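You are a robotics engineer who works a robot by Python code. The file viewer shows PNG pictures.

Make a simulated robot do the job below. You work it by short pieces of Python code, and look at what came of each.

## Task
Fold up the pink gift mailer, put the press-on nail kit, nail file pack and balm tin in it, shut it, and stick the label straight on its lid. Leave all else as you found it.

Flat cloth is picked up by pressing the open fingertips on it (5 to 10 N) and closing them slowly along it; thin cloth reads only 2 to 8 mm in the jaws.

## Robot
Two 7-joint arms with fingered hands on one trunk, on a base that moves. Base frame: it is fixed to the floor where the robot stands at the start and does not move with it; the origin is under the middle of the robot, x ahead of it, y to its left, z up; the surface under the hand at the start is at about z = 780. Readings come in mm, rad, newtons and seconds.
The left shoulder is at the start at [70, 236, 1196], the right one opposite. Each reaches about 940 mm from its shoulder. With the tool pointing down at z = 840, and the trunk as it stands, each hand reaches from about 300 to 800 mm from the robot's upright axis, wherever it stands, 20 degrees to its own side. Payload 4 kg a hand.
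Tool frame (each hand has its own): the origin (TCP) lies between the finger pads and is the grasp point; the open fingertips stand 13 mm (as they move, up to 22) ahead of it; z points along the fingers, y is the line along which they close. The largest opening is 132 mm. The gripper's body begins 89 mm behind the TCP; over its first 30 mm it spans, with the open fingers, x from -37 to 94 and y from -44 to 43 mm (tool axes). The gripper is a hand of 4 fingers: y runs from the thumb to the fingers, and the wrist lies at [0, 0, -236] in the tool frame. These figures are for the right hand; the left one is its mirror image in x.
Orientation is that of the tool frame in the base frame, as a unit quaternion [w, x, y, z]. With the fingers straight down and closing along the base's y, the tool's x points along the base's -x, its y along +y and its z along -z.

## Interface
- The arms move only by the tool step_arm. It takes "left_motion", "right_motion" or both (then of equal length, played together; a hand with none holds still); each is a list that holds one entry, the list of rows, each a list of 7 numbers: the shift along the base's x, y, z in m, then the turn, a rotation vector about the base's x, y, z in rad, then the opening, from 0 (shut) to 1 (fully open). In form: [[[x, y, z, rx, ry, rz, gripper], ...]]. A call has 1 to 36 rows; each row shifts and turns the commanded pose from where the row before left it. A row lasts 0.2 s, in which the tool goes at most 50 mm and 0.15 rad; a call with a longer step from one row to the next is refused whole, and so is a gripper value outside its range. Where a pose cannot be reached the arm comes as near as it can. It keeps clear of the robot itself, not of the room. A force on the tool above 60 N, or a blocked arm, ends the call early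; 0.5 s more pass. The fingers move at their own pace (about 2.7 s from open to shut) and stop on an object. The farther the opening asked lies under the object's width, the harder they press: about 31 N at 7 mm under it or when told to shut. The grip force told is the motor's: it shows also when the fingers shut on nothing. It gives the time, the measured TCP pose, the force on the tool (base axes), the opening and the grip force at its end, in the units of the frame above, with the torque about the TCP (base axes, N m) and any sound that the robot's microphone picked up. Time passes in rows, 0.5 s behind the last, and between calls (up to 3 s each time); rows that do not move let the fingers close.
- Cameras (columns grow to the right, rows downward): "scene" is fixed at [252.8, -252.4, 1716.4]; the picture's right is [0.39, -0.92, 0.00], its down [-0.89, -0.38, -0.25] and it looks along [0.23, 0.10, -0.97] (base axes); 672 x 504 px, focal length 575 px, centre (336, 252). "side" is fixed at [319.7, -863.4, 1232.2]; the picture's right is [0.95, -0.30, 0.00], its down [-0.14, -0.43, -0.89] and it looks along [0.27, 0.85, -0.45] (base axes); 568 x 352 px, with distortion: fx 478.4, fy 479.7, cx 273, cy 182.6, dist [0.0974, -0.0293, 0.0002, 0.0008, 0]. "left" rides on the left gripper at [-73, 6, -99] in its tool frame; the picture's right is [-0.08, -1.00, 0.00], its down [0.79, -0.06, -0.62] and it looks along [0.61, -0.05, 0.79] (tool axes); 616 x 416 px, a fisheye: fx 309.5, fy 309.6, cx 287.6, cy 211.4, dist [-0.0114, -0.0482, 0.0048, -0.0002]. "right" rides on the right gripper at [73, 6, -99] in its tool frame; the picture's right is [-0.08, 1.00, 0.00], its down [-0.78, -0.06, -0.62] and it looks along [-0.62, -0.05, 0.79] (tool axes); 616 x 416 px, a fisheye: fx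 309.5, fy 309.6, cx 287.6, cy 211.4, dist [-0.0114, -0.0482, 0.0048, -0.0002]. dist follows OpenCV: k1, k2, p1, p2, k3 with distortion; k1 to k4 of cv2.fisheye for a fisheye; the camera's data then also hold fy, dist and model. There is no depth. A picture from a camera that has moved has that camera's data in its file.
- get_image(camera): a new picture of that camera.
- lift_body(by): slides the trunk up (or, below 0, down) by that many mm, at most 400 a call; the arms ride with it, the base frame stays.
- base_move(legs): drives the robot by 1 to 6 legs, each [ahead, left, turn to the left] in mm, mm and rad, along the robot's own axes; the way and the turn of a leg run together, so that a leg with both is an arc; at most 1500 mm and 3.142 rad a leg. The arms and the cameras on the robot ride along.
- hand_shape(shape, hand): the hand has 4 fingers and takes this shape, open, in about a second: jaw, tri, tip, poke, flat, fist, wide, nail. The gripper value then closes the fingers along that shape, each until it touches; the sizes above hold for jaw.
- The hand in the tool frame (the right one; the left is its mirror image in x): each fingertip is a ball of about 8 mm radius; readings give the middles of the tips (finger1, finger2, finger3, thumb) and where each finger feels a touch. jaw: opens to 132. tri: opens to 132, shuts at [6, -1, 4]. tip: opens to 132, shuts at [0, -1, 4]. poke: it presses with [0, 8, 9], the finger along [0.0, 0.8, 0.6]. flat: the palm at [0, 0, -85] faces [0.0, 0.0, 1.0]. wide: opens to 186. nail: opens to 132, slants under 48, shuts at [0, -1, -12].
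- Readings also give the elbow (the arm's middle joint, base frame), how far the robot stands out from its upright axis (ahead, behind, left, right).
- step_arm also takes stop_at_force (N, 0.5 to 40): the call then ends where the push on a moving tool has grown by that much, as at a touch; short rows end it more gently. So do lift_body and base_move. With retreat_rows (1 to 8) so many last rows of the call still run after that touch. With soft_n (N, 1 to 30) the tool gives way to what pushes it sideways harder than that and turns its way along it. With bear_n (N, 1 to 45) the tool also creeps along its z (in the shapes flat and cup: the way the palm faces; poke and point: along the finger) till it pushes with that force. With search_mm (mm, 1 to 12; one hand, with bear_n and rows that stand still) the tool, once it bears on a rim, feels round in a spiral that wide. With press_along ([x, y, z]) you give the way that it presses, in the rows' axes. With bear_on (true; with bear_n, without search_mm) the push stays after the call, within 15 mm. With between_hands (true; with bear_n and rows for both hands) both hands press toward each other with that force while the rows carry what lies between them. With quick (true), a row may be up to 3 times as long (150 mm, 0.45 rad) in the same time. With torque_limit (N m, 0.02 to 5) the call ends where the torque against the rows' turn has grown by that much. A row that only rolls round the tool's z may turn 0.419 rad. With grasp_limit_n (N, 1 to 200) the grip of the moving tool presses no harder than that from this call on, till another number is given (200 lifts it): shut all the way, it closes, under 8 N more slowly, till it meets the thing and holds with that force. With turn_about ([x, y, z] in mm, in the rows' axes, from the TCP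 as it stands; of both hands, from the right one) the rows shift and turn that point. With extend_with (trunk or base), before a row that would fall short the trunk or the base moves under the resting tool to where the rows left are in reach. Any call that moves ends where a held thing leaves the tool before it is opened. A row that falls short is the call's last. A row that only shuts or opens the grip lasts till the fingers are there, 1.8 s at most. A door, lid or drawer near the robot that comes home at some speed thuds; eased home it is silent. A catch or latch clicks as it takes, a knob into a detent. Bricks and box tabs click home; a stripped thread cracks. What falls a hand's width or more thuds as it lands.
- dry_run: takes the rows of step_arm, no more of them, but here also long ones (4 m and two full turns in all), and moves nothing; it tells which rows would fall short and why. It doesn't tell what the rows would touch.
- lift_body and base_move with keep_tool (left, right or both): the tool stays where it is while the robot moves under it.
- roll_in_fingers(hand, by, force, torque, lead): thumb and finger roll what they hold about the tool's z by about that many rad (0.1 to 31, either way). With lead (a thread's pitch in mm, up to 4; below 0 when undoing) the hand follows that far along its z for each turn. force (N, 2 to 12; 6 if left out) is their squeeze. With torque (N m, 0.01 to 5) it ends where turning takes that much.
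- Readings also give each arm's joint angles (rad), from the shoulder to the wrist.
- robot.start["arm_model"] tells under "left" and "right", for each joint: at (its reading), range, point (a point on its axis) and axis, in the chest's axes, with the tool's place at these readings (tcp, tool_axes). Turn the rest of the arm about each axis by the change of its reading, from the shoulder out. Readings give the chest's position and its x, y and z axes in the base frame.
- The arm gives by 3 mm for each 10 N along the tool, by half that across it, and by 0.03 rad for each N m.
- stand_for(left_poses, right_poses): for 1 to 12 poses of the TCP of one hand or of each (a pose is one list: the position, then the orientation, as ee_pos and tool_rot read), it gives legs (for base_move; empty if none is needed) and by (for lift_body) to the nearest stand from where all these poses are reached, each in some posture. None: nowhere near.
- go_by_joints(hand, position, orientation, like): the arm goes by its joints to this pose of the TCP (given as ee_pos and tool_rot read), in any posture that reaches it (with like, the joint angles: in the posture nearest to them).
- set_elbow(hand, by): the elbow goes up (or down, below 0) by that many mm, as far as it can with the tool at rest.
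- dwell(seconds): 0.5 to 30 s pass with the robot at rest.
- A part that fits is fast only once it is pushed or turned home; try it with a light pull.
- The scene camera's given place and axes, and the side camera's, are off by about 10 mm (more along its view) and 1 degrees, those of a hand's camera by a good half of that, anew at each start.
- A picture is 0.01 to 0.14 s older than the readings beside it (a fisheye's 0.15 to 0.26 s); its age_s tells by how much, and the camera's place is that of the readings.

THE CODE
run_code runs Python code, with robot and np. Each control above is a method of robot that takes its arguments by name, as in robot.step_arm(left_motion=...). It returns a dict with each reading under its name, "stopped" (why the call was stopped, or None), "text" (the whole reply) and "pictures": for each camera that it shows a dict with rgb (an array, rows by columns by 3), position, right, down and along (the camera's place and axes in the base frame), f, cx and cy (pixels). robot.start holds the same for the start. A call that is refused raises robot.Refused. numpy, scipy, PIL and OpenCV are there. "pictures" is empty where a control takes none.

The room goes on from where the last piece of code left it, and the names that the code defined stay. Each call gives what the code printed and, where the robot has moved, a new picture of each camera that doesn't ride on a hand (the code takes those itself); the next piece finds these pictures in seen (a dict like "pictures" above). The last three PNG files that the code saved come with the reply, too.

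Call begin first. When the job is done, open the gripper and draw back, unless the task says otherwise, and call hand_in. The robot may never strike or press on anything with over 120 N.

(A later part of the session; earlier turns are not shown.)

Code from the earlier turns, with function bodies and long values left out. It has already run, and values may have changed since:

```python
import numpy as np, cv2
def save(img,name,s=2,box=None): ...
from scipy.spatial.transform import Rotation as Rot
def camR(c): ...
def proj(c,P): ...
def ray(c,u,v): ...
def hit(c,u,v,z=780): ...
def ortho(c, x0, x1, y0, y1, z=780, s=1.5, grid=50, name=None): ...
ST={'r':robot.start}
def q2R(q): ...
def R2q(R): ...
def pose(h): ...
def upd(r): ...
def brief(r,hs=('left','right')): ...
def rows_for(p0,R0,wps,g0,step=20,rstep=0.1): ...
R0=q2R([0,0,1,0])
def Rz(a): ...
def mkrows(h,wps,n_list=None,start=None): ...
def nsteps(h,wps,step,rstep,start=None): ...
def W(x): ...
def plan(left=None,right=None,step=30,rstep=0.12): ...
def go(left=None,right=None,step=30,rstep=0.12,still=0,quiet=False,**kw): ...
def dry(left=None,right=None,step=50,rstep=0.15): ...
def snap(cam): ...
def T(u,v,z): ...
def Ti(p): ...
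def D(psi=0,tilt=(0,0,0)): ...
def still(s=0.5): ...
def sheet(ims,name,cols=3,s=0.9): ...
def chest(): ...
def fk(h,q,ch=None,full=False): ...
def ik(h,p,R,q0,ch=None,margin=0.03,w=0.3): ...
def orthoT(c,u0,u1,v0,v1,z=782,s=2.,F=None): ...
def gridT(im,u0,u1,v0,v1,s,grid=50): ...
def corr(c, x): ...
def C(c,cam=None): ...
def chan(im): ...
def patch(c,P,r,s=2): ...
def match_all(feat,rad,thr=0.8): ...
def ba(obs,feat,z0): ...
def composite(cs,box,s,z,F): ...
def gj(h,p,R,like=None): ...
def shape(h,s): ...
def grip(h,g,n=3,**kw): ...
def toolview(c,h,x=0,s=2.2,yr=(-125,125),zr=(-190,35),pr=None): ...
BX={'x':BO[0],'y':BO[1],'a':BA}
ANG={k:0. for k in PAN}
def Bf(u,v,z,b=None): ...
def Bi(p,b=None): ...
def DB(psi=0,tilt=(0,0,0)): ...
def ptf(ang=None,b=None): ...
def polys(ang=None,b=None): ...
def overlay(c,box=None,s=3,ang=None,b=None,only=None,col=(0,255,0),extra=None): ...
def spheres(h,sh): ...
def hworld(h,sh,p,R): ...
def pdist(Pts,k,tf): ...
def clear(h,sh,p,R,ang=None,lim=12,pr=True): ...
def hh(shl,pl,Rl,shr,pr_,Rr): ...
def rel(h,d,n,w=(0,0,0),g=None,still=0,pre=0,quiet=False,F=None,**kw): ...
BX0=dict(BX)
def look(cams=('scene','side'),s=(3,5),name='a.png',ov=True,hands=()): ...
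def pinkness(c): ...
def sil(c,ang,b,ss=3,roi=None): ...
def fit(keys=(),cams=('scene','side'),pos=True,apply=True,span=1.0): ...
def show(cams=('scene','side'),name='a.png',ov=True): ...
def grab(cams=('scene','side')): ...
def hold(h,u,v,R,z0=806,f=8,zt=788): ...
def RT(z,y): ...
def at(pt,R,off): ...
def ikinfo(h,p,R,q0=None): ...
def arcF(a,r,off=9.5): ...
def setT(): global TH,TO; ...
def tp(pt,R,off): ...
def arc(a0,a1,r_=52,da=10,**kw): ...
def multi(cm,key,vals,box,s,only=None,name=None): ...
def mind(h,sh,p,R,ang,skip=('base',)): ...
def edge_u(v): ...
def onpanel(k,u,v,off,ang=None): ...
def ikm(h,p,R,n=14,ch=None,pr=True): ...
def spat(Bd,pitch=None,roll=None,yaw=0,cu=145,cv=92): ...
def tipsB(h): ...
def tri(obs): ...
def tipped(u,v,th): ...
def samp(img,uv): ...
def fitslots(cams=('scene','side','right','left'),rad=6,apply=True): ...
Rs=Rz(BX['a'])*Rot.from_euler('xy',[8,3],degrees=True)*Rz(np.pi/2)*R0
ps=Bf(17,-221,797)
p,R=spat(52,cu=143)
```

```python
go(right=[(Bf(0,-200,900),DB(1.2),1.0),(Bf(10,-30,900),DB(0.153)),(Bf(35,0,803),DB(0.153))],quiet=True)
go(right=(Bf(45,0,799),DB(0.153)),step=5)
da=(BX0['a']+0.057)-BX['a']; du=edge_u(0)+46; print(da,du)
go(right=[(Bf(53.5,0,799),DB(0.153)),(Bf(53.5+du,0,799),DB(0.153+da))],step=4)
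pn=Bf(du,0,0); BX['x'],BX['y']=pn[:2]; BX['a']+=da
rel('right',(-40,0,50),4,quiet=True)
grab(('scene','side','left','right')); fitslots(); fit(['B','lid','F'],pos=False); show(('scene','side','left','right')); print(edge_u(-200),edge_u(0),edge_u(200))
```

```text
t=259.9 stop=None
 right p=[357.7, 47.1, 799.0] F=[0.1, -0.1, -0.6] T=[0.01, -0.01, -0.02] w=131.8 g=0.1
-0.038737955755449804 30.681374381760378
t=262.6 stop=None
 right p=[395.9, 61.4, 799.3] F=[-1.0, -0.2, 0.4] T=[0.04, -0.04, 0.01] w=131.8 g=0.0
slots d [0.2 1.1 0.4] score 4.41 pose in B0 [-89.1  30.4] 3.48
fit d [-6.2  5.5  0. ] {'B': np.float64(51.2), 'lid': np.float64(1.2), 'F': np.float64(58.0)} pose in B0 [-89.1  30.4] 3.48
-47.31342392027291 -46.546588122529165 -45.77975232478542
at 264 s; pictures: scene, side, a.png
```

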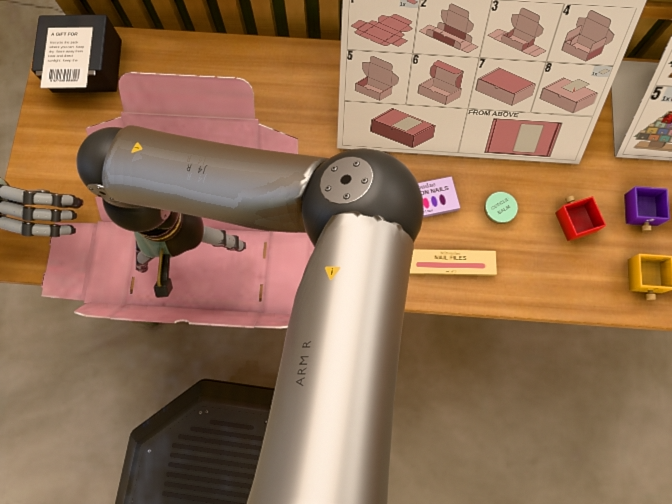

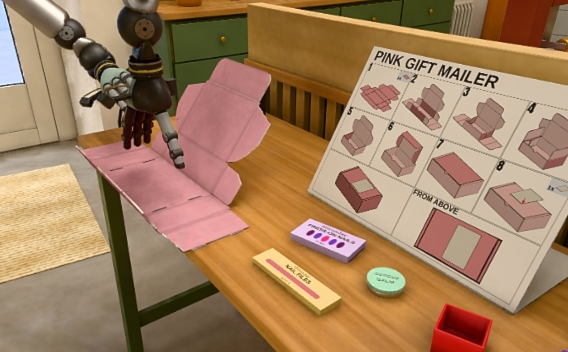

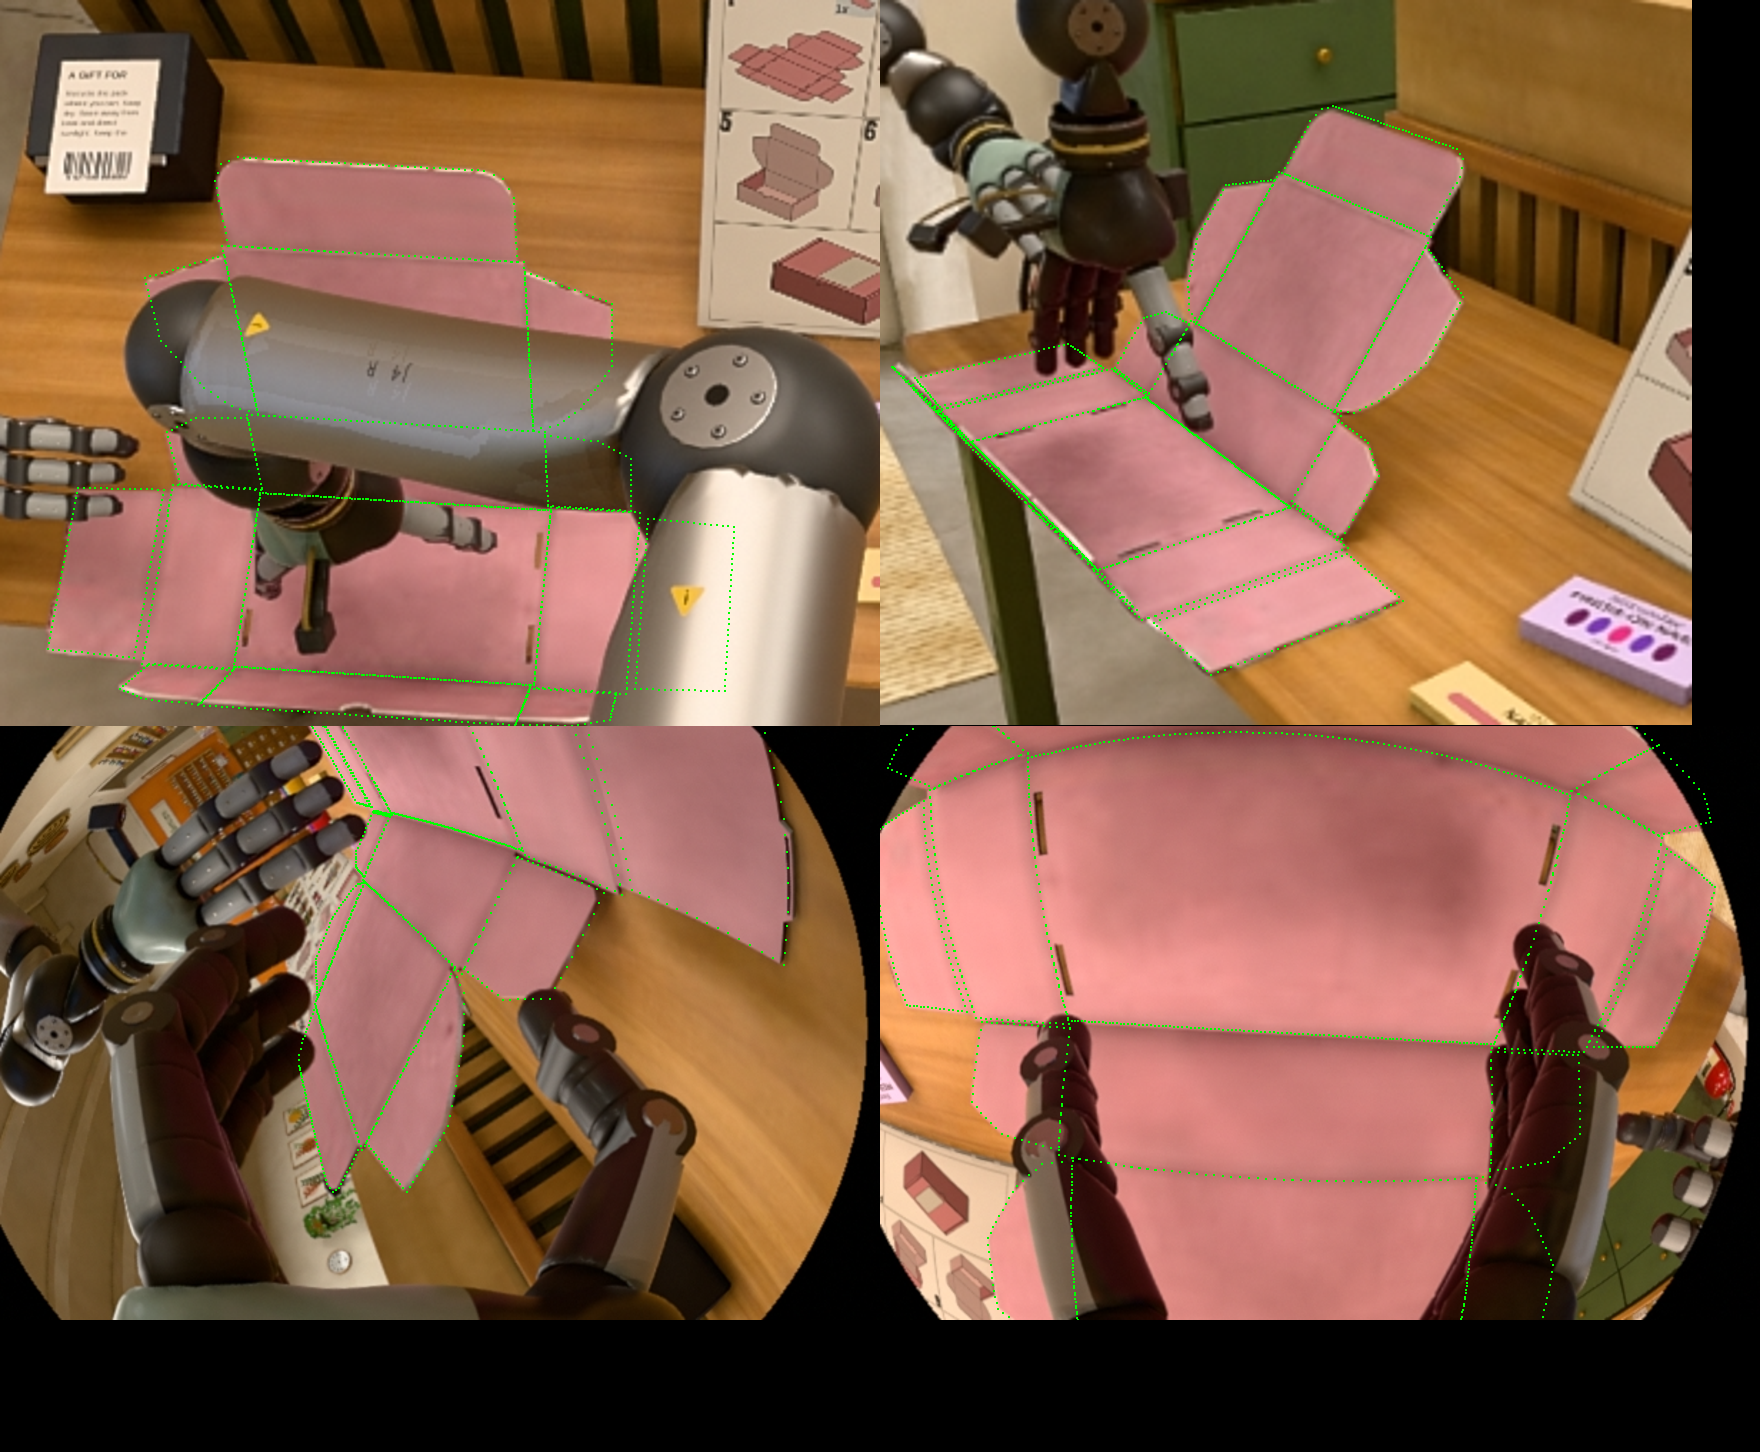

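```python
ANG.update(B=53,lid=-1,F=59,WL=0)
A2=dict(ANG,B=126,lid=4); tf2=ptf(A2); res=[]
pl,Rl_=spat(126,cu=143)
for sh in ('flat','jaw0'):
    S,nm=spheres('right',sh)
    for psi in np.radians([-60,-45,60,75,90,105]):
        for tf_ in (32,36,40,44):
            for ts in (0,10,20):
                R=Rz(BX['a'])*Rot.from_euler('xy',[ts,-tf_],degrees=True)*Rz(psi)*R0
                Wd=R.apply(S[:,:3]); i=(Wd[:,2]-S[:,3]).argmin()
                if not nm[i].endswith('.3'): continue
                for u in (-5,-15):
                    p=Bf(u,0,782+S[i,3])-Wd[i]; Sw=np.c_[p+Wd,S[:,3]]
                    dl=min(pdist(Sw,k,tf2).min() for k in ('B','lid','tuck','WR','BR')); df=min(pdist(Sw,k,tf2).min() for k in ('F','FR'))
                    res.append((round(min(dl,df+6),1),round(dl,1),round(df,1),u,sh,round(np.degrees(psi)),tf_,ts,nm[i],hh('jaw.5',pl,Rl_,sh,p,R)[0],p,R))
res.sort(key=lambda x:-x[0])
for u in (-5,-15):
    for x in [r_ for r_ in res if r_[3]==u][:7]: print([float(y) if isinstance(y,np.floating) else y for y in x[:10]],end=' '); ikinfo('right',x[10],x[11],np.array([1,0.3,-2,1.9,-1,-1,0.]))
```

```text
[4.4, 9.8, -1.6, -5, 'flat', -60, 44, 0, 'f1.3', 41.9] [ 0.99  0.4  -2.13  1.94  0.3  -1.43  1.21] 0.0 elbow [ 336. -347. 1126.] wrist [ 278. -107.  990.]
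[1.1, 1.1, 4.1, -5, 'flat', -60, 40, 0, 'f1.3', 36.7] [ 0.83  0.48 -1.88  1.95  0.16 -1.4   1.11] 0.0 elbow [ 300. -370. 1097.] wrist [ 285. -107.  998.]
[1.1, 1.1, 2.2, -5, 'flat', -60, 40, 10, 'f1.3', 54.3] [ 0.59  0.62 -1.67  1.97  0.37 -1.11  0.7 ] 0.0 elbow [ 235. -411. 1070.] wrist [ 265. -146.  980.]
[1.1, 1.1, -2.1, -5, 'flat', -60, 40, 20, 'f1.3', 72.2] [ 0.55  0.72 -1.56  1.97  0.16 -0.84  0.81] 0.0 elbow [ 216. -441. 1081.] wrist [ 281. -186.  980.]
[0.9, 9.3, -5.1, -5, 'flat', -60, 44, 10, 'f1.3', 58.6] [ 0.6   0.59 -1.77  1.95  0.66 -1.07  0.5 ] 0.0 elbow [ 236. -403. 1065.] wrist [ 240. -141.  962.]
[-1.4, -1.4, -1.1, -5, 'flat', -45, 44, 0, 'f1.3', 50.0] [ 1.    0.41 -2.07  1.94  0.07 -1.43  1.12] 0.0 elbow [ 338. -349. 1129.] wrist [ 291. -101. 1003.]
[-2.2, -2.2, -0.4, -5, 'flat', -45, 44, 10, 'f1.3', 65.5] [ 0.75  0.58 -1.91  1.96  0.6  -1.11  0.42] 0.0 elbow [ 270. -400. 1089.] wrist [ 255. -144.  971.]
[8.6, 8.7, 2.6, -15, 'flat', -60, 40, 0, 'f1.3', 43.7] [ 0.86  0.48 -1.94  1.97  0.18 -1.42  1.14] 0.0 elbow [ 305. -368. 1102.] wrist [ 278. -108.  998.]
[7.1, 8.7, 1.1, -15, 'flat', -60, 40, 10, 'f1.3', 61.0] [ 0.58  0.62 -1.69  1.99  0.45 -1.12  0.63] 0.0 elbow [ 230. -411. 1067.] wrist [ 252. -145.  977.]
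[6.3, 6.3, 4.4, -15, 'flat', -45, 44, 0, 'f1.3', 52.0] [ 1.01  0.4  -2.1   1.96  0.04 -1.45  1.18] 0.0 elbow [ 341. -345. 1133.] wrist [ 286. -100. 1005.]
[4.9, 5.5, -1.1, -15, 'flat', -45, 44, 10, 'f1.3', 65.9] [ 0.72  0.57 -1.92  1.97  0.69 -1.11  0.34] 0.0 elbow [ 264. -399. 1083.] wrist [ 241. -143.  967.]
[1.6, 17.4, -4.4, -15, 'flat', -60, 44, 0, 'f1.3', 49.1] [ 1.01  0.39 -2.17  1.95  0.27 -1.45  1.28] 0.0 elbow [ 341. -342. 1131.] wrist [ 273. -106.  992.]
[1.3, 1.3, 1.2, -15, 'flat', -60, 36, 20, 'f1.3', 75.0] [ 0.55  0.73 -1.51  1.99 -0.01 -0.87  0.94] 0.0 elbow [ 217. -443. 1084.] wrist [ 292. -187.  994.]
[1.0, 17.0, -5.0, -15, 'flat', -60, 44, 10, 'f1.3', 65.5] [ 0.57  0.59 -1.78  1.96  0.74 -1.06  0.43] 0.0 elbow [ 228. -402. 1060.] wrist [ 227. -139.  959.]
at 264 s; pictures: none, as the robot has not moved
```

```python
S,nm=spheres('right','flat')
for psi in (-90,):
  for tf_ in (38,41,44):
    for u in (10,3,-4):
        R=Rz(BX['a'])*Rot.from_euler('xy',[0,-tf_],degrees=True)*Rz(np.radians(psi))*R0
        p=at(Bf(u,-15,790),R,(0,9,14))
        print(psi,tf_,u,hh('jaw.5',pl,Rl_,'flat',p,R),end=' '); clear('right','flat',p,R,A2,lim=15)
Rc=Rz(BX['a'])*Rot.from_euler('xy',[0,-41],degrees=True)*Rz(-np.pi/2)*R0; FL_=(0,9,14)
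ikinfo('right',at(Bf(3,-15,790),Rc,FL_),Rc,np.array([1,0.3,-2,1.9,0,-1,1.]))
dry(right=[(Bf(-10,-40,930),DB(0)),(at(Bf(-10,-15,900),Rc,FL_),Rc),(at(Bf(3,-15,790),Rc,FL_),Rc)])
```

```text
-90 38 10 (-1.1, 'f3.3', 'cam') {'base': (0.2, 'f1.3'), 'F': (7.2, 'palm'), 'B': (8.6, 'f2.3'), 'lid': (2.3, 'palm'), 'tuck': (7.8, 'wrist'), 'tbl': (2.0, 'f1.3')}
-90 38 3 (2.3, 'f3.3', 'cam') {'base': (0.2, 'f1.3'), 'F': (2.0, 'th.1'), 'B': (14.3, 'f2.3'), 'lid': (7.6, 'palm'), 'tuck': (13.5, 'wrist'), 'tbl': (2.0, 'f1.3')}
-90 38 -4 (6.2, 'f3.3', 'cam') {'base': (0.2, 'f1.3'), 'F': (-3.7, 'th.1'), 'lid': (13.0, 'palm'), 'tbl': (2.0, 'f1.3')}
-90 41 10 (0.0, 'f3.3', 'cam') {'base': (0.2, 'f1.3'), 'F': (0.7, 'palm'), 'B': (8.6, 'f2.3'), 'lid': (8.8, 'palm'), 'tbl': (2.0, 'f1.3')}
-90 41 3 (4.1, 'f3.3', 'cam') {'base': (0.2, 'f1.3'), 'F': (-3.0, 'th.1'), 'B': (14.3, 'f2.3'), 'lid': (14.1, 'palm'), 'tbl': (2.0, 'f1.3')}
-90 41 -4 (8.4, 'f3.2', 'cam') {'base': (0.2, 'f1.3'), 'F': (-9.0, 'th.1'), 'tbl': (2.0, 'f1.3')}
-90 44 10 (2.1, 'f3.3', 'cam') {'base': (0.2, 'f1.3'), 'F': (-5.8, 'palm'), 'B': (8.6, 'f2.3'), 'lid': (11.9, 'f2.2'), 'tbl': (2.0, 'f1.3')}
-90 44 3 (6.7, 'f3.3', 'cam') {'base': (0.2, 'f1.3'), 'F': (-7.8, 'th.1'), 'B': (14.3, 'f2.3'), 'tbl': (2.0, 'f1.3')}
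-90 44 -4 (11.3, 'f3.2', 'cam') {'base': (0.2, 'f1.3'), 'F': (-11.0, 'th.1'), 'tbl': (2.0, 'f1.3')}
[ 0.83  0.43 -1.97  1.9   0.44 -1.4   1.44] 0.0 elbow [ 302. -354. 1090.] wrist [268. -98. 977.]
right hand would fall short: row 12, 13, 14 (row 12: joint 5, 7 at its end (1 is at the shoulder); short by 3.0 mm and 0.122 rad; another posture of the arm reaches the last pose; with extend_with the robot looks for a place from which the rows are in reach)
right fingertips at the last pose, as now bent (base frame): [[386.0, 64.0, 838.0], [394.0, 43.0, 838.0], [401.0, 21.0, 838.0], [286.0, 5.0, 741.0]]
at 264 s; pictures: scene, side
```

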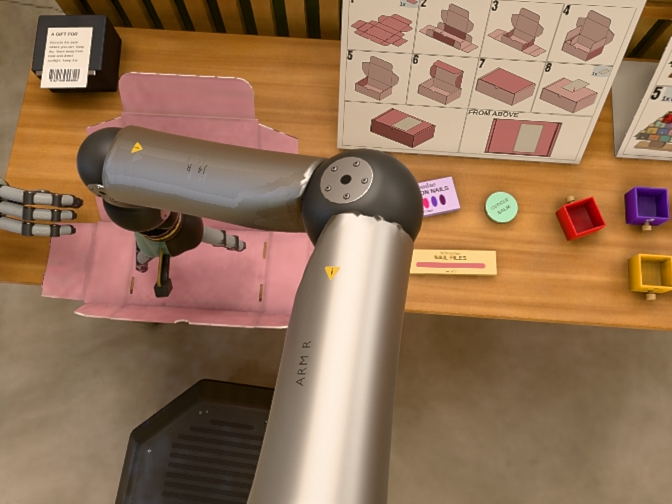

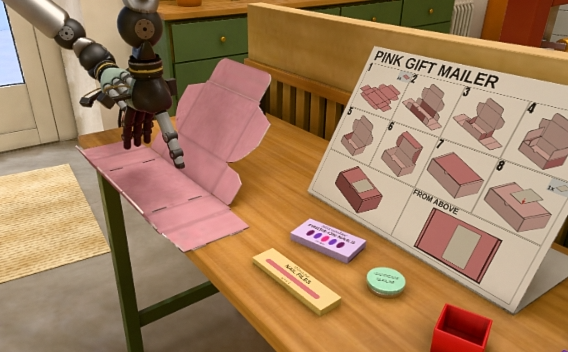

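```python
Rc=Rz(BX['a'])*Rot.from_euler('xy',[0,-39],degrees=True)*Rz(-np.pi/2)*R0; pc=at(Bf(6,-48,790),Rc,FL_)
for b in (90,100,110,118,126): print(b,hh('jaw.5',*spat(b,cu=143),'flat',pc,Rc))
clear('right','flat',pc,Rc,A2,lim=15)
Rm_=Rz(BX['a'])*Rot.from_euler('xy',[0,-39],degrees=True)*Rz(-0.3)*R0
path=[(Bf(-10,-70,920),DB(0)),(at(Bf(0,-70,910),Rm_,FL_),Rm_),(at(Bf(0,-48,890),Rc,FL_),Rc),(pc+[0,0,12],Rc)]
r=dry(right=path)
if 'every row' in r['text']:
    go(right=path[:1],quiet=True); shape('right','flat'); r=go(right=path[1:]); print(r['right_joint angles'],tipsB('right'))
```

```text
90 (55.8, 'f1.2', 'cam')
100 (48.5, 'f2.3', 'cam')
110 (38.2, 'f3.3', 'cam')
118 (31.0, 'f3.3', 'cam')
126 (28.4, 'f3.3', 'cam')
{'base': (0.2, 'f1.3'), 'F': (2.9, 'th.1'), 'B': (11.8, 'f2.3'), 'lid': (7.5, 'palm'), 'tuck': (14.9, 'wrist'), 'tbl': (2.0, 'f1.3')}
right hand would fall short: row 13, 14, 15, 16, 17 (row 13: joint 5, 7 at its end (1 is at the shoulder); short by 5.0 mm and 0.14 rad; another posture of the arm reaches the last pose; with extend_with the robot looks for a place from which the rows are in reach)
right fingertips at the last pose, as now bent (base frame): [[401.0, 35.0, 848.0], [409.0, 13.0, 848.0], [416.0, -9.0, 848.0], [298.0, -26.0, 755.0]]
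at 264 s; pictures: scene, side
```

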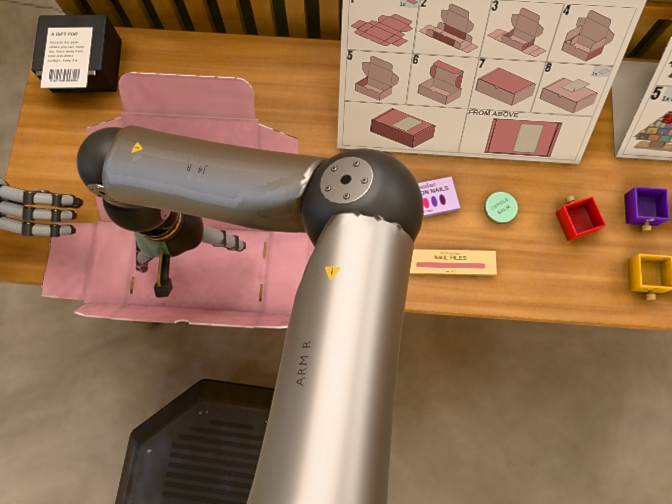

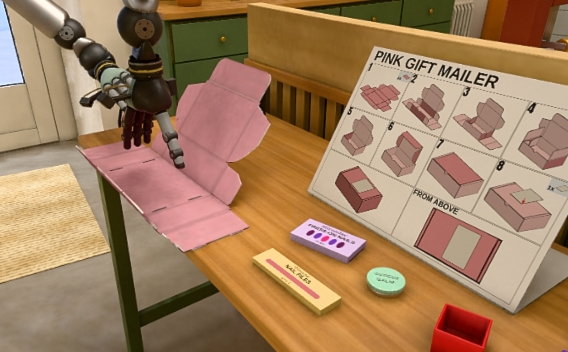

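```python
def gjcheck(h,sh,p,R,like):
    q0=np.array(ST['r'][h+'_joint angles']); q1,e=ik(h,p,R,np.array(like)); print(q0,q1.round(2),round(e,1)); m=1e9
    for t in np.linspace(0,1,11):
        a,A=fk(h,q0+(q1-q0)*t); Rr=Rot.from_matrix(A); S_,_=hworld(h,sh,a,Rr)
        print(Bi(a).round(),round(mind(h,sh,a,Rr,ANG,skip=())),end='; ')
    print(); return q1
go(right=[(Bf(-20,-90,950),DB(0))],quiet=True); shape('right','flat')
pa=at(Bf(-30,-70,930),Rc,FL_)
q1=gjcheck('right','flat',pa,Rc,[0.83,0.43,-1.97,1.9,0.44,-1.4,1.44])
```

```text
right flat [[22.4, 8.4, 13.6], [0.3, 31.9, 17.3], [-23.0, 10.0, 14.8], [-0.3, 21.9, 2.1]] 0.1
[ 1.712  0.421 -1.92   2.018 -1.253 -0.003  1.496] [ 1.    0.64 -1.96  2.39  0.64 -1.66  1.2 ] 0.0
[-25. -89. 952.] 104; [-21. -37. 932.] 90; [-18.  10. 927.] 89; [-14.  48. 933.] 98; [ -8.  72. 946.] 115; [ -1.  79. 960.] 134; [  6.  71. 971.] 136; [  9.  48. 975.] 136; [  4.  13. 970.] 137; [-13. -28. 956.] 135; [-46. -70. 935.] 107;
at 268 s; pictures: scene, side
```

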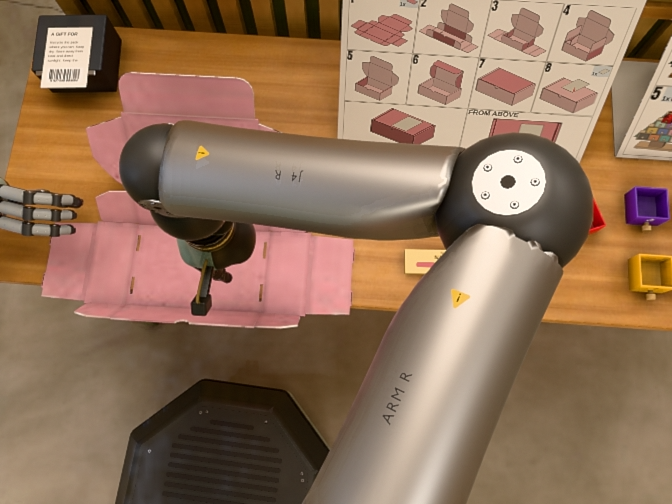

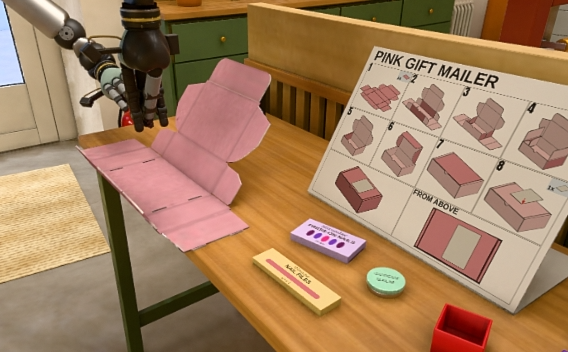

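```python
rel('left',(0,50,0),3,quiet=True)
gj('right',pa,Rc,q1)
r=go(right=[(at(Bf(6,-48,860),Rc,FL_),Rc),(pc+[0,0,10],Rc)]); print(r['right_joint angles'],tipsB('right'))
r=rel('right',(0,0,-16),8,stop_at_force=5)
rel('right',(0,0,0),10,bear_n=24,bear_on=True,press_along=[0,0,-1]); print(tipsB('right'))
grab(('scene','side','left','right')); fitslots(); show(('scene','side','left','right'))
```

```text
t=272.7 stop=None
 right p=[325.1, -38.3, 935.9] F=[-0.2, 0.0, 0.5] T=[0.01, 0.02, 0.0] w=0.1 g=0.0
[0.962, 0.654, -1.911, 2.403, 0.567, -1.672, 1.225]
t=274.9 stop=None
 right p=[353.2, -6.2, 804.1] F=[0.2, 1.0, -0.1] T=[-0.01, 0.02, -0.02] w=0.1 g=0.0
[0.707, 0.546, -1.829, 1.981, 0.618, -1.36, 1.119] [[  5.5 -26.4 798.7]
 [ 26.3 -48.3 810.8]
 [  6.8 -71.4 799.1]
 [  8.9 -48.9 816.3]]
t=277.0 stop=stopped in row 8 (right hand): the force on the tool changed by as much as was asked; the commanded pose now lies on the row's line, as far along as the tool got
 right p=[352.9, -5.0, 794.4] F=[0.0, 1.3, 1.7] T=[0.01, -0.02, 0.02] w=126.0 g=0.1
  | right_touch: [[22.8, 5.5, 20.0], -, [-22.5, 4.8, 18.8], -]
  | stopped in row 8 (right hand): the force on the tool changed by as much as was asked; the commanded pose now lies on the row's line, as far along as the tool got
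   B: [ -9.3 -47.6 794.4]
t=279.5 stop=None
 right p=[352.5, -4.8, 791.7] F=[-2.0, -4.8, 26.1] T=[-0.02, -0.44, -0.14] w=126.0 g=0.1
  | left_mean force: [0.12, 0.07, -0.14]
  | right_mean force: [-3.29, -4.29, 21.18]
  | right_still pressing with: 24
  | right_touch: [[23.4, 7.4, 17.3], -, [-22.3, 7.0, 18.0], -]
   B: [ -9.6 -47.3 791.7]
[[  8.1 -23.4 788. ]
 [ 25.9 -47.  799.1]
 [  8.  -70.1 787.7]
 [  8.5 -47.6 804.2]]
slots d [-1.2  0.2  0.2] score 2.0 pose in B0 [-90.2  30.9] 3.6
at 280 s; pictures: scene, side, a.png
```

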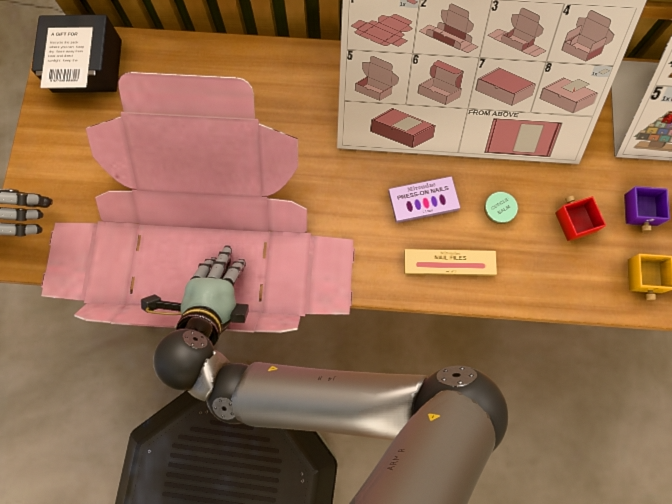

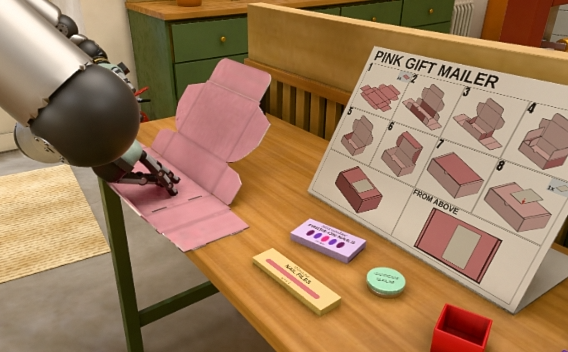

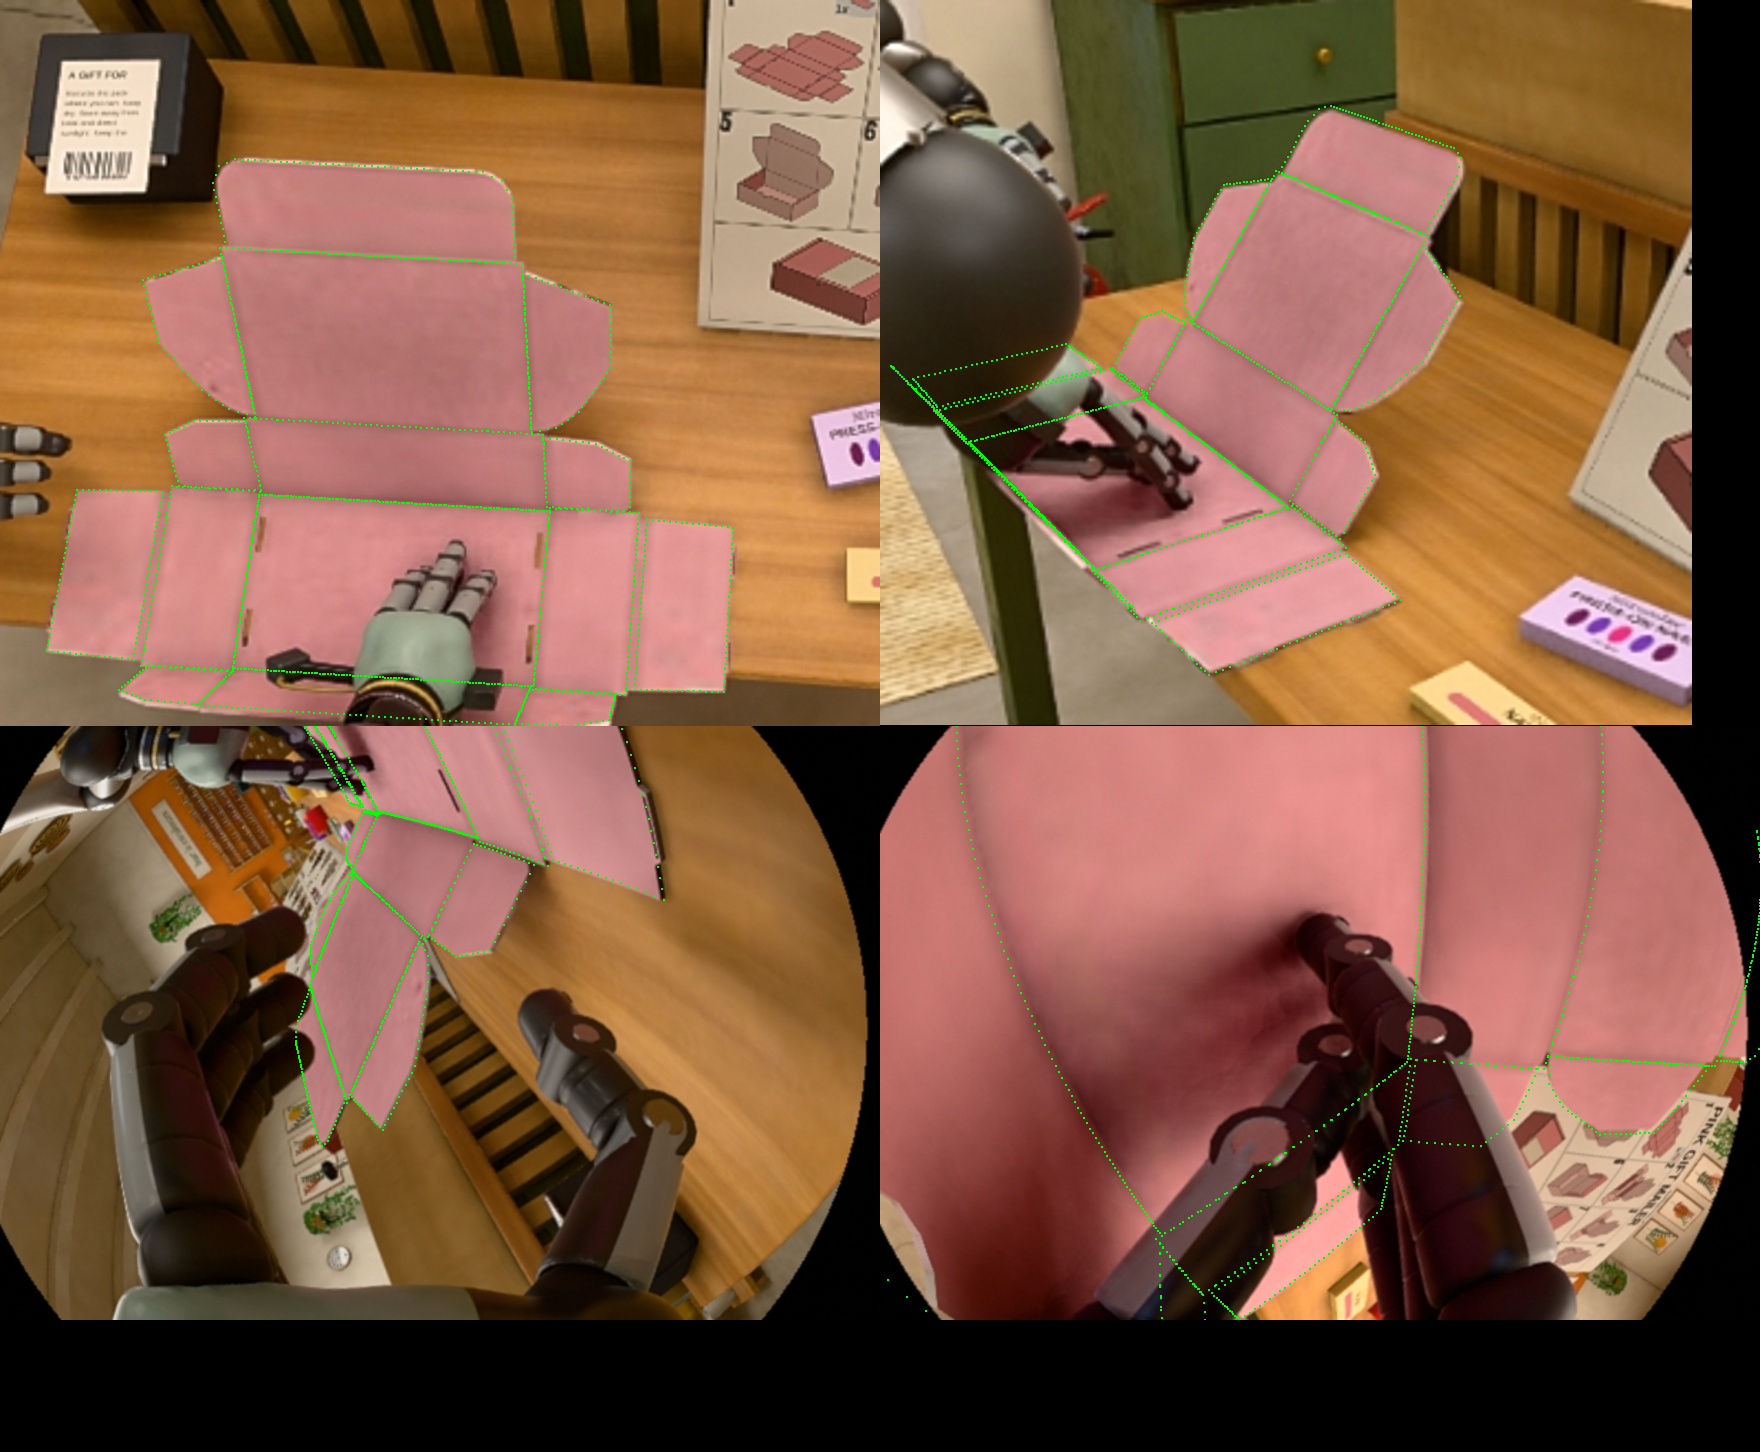

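```python
p,R=spat(42,cu=143); off=Rz(BX['a']).apply([0,110,0])
go(left=[(p+off,R),(p,R)],step=10,quiet=True)
r=go(left=[spat(b,cu=143) for b in (52,62,72,82,91,100,110)],step=4,stop_at_force=8,still=3)
ANG['B']=108; ANG['lid']=3; grab(('scene','side','left','right')); fitslots(); fit(['B','lid'],pos=False); show(('scene','side','left','right'))
```

```text
t=291.6 stop=None
 left p=[324.0, 133.4, 863.9] F=[2.2, 0.2, 0.1] T=[-0.03, -0.03, -0.07] w=65.8 g=0.1
  | left_mean force: [2.77, -0.4, -0.13]
  | left_touch: [-, -, -, [-3.8, -36.0, 5.1]]
  | right_mean force: [-1.26, -0.77, 25.14]
  | right_still pressing with: 24
  | right_touch: [[22.7, 6.5, 18.1], -, [-23.3, 6.4, 17.5], -]
slots d [-1.5  0.1  1.6] score 0.66 pose in B0 [-91.7  31.3] 4.43
fit d [ 0.5 -0.5] {'B': np.float64(108.5), 'lid': np.float64(2.5)} pose in B0 [-91.7  31.3] 4.43
at 292 s; pictures: scene, side, a.png
```

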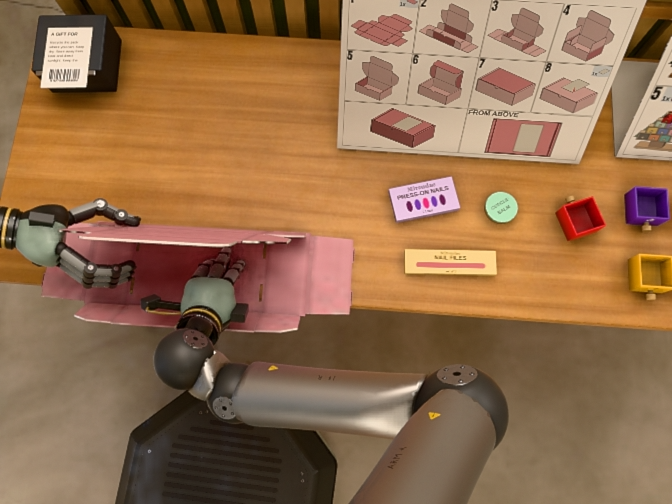

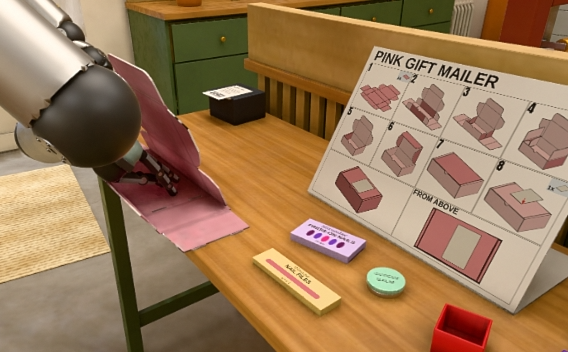

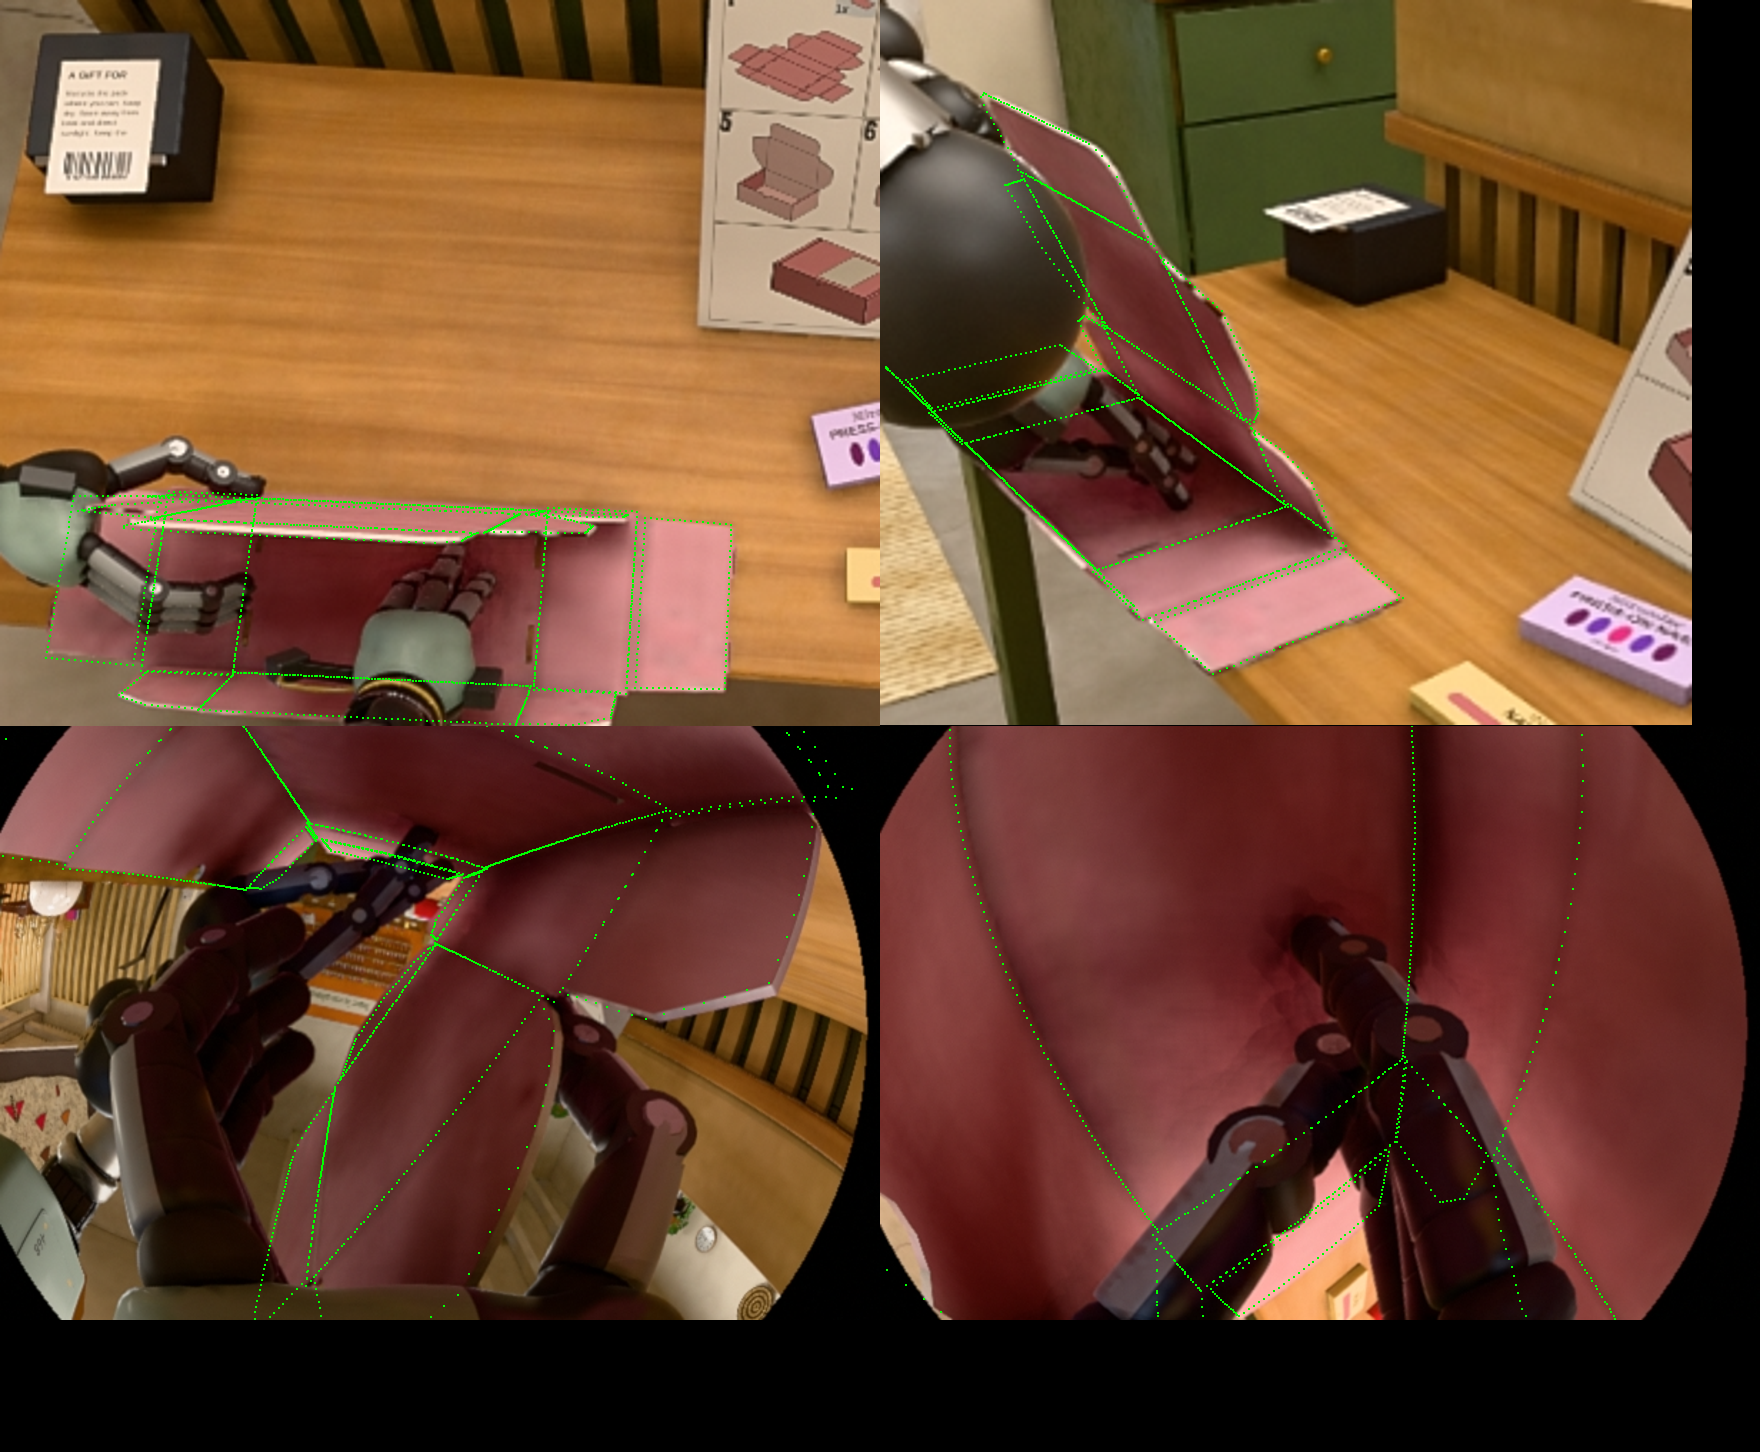

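```python
def setB(u,v,deg):
    p=Bf(u,v,0,BX0); BX['x'],BX['y']=p[:2]; BX['a']=BX0['a']+np.radians(deg)
setB(-90.2,30.9,3.6)
r=go(left=[spat(b,cu=143) for b in (115,120)],step=3,stop_at_force=8,still=3)
r=still(4); brief(r)
ANG['B']=118; grab(); fit(['B','lid'],pos=False)
r=go(left=[spat(b,cu=143) for b in (110,100,90,80,70)],step=5,still=2)
ANG['B']=85; ANG['lid']=0
for i in range(3):
    grab(); fit(['B','lid'],pos=False); still(8)
grab(('scene','side','left','right')); show(('scene','side','left','right'))
```

```text
t=293.9 stop=None
 left p=[312.0, 130.4, 853.9] F=[3.3, -0.8, 1.7] T=[-0.02, -0.03, -0.03] w=65.0 g=0.0
  | left_mean force: [2.56, -0.04, 0.83]
  | left_touch: [-, -, -, [-4.1, -36.6, 4.7]]
  | right_mean force: [-0.7, -0.36, 23.73]
  | right_still pressing with: 24
  | right_touch: [[23.4, 5.3, 17.8], -, [-22.5, 6.0, 18.1], -]
t=297.9 stop=None
 left p=[311.9, 130.5, 853.8] F=[1.6, -0.9, -0.1] T=[-0.01, -0.06, -0.03] w=65.4 g=0.0
 right p=[353.6, -6.3, 792.1] F=[-1.3, -0.5, 25.4] T=[0.03, -0.42, -0.11] w=125.9 g=0.0
  | left_mean force: [1.75, -0.11, 0.91]
  | left_touch: [-, -, -, [-3.6, -35.9, 4.6]]
  | right_mean force: [-1.01, -0.6, 24.48]
  | right_still pressing with: 24
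  | right_touch: [[22.9, 5.9, 18.2], -, [-22.8, 5.9, 17.8], -]
fit d [16.  -0.5] {'B': np.float64(134.0), 'lid': np.float64(2.0)} pose in B0 [-90.2  30.9] 3.6
t=302.9 stop=None
 left p=[382.7, 146.7, 878.9] F=[-0.1, -0.2, -0.2] T=[-0.05, -0.02, 0.02] w=65.0 g=0.1
  | left_mean force: [0.08, -0.01, -0.01]
  | right_mean force: [0.14, -0.61, 24.16]
  | right_still pressing with: 24
  | right_touch: [[22.7, 5.4, 18.4], -, [-23.6, 6.0, 18.3], -]
fit d [ 2.2 -0.2] {'B': np.float64(87.2), 'lid': np.float64(-0.2)} pose in B0 [-90.2  30.9] 3.6
fit d [-0.2  0.2] {'B': np.float64(87.0), 'lid': np.float64(0.0)} pose in B0 [-90.2  30.9] 3.6
fit d [0. 0.] {'B': np.float64(87.0), 'lid': np.float64(0.0)} pose in B0 [-90.2  30.9] 3.6
at 327 s; pictures: scene, side, a.png
```

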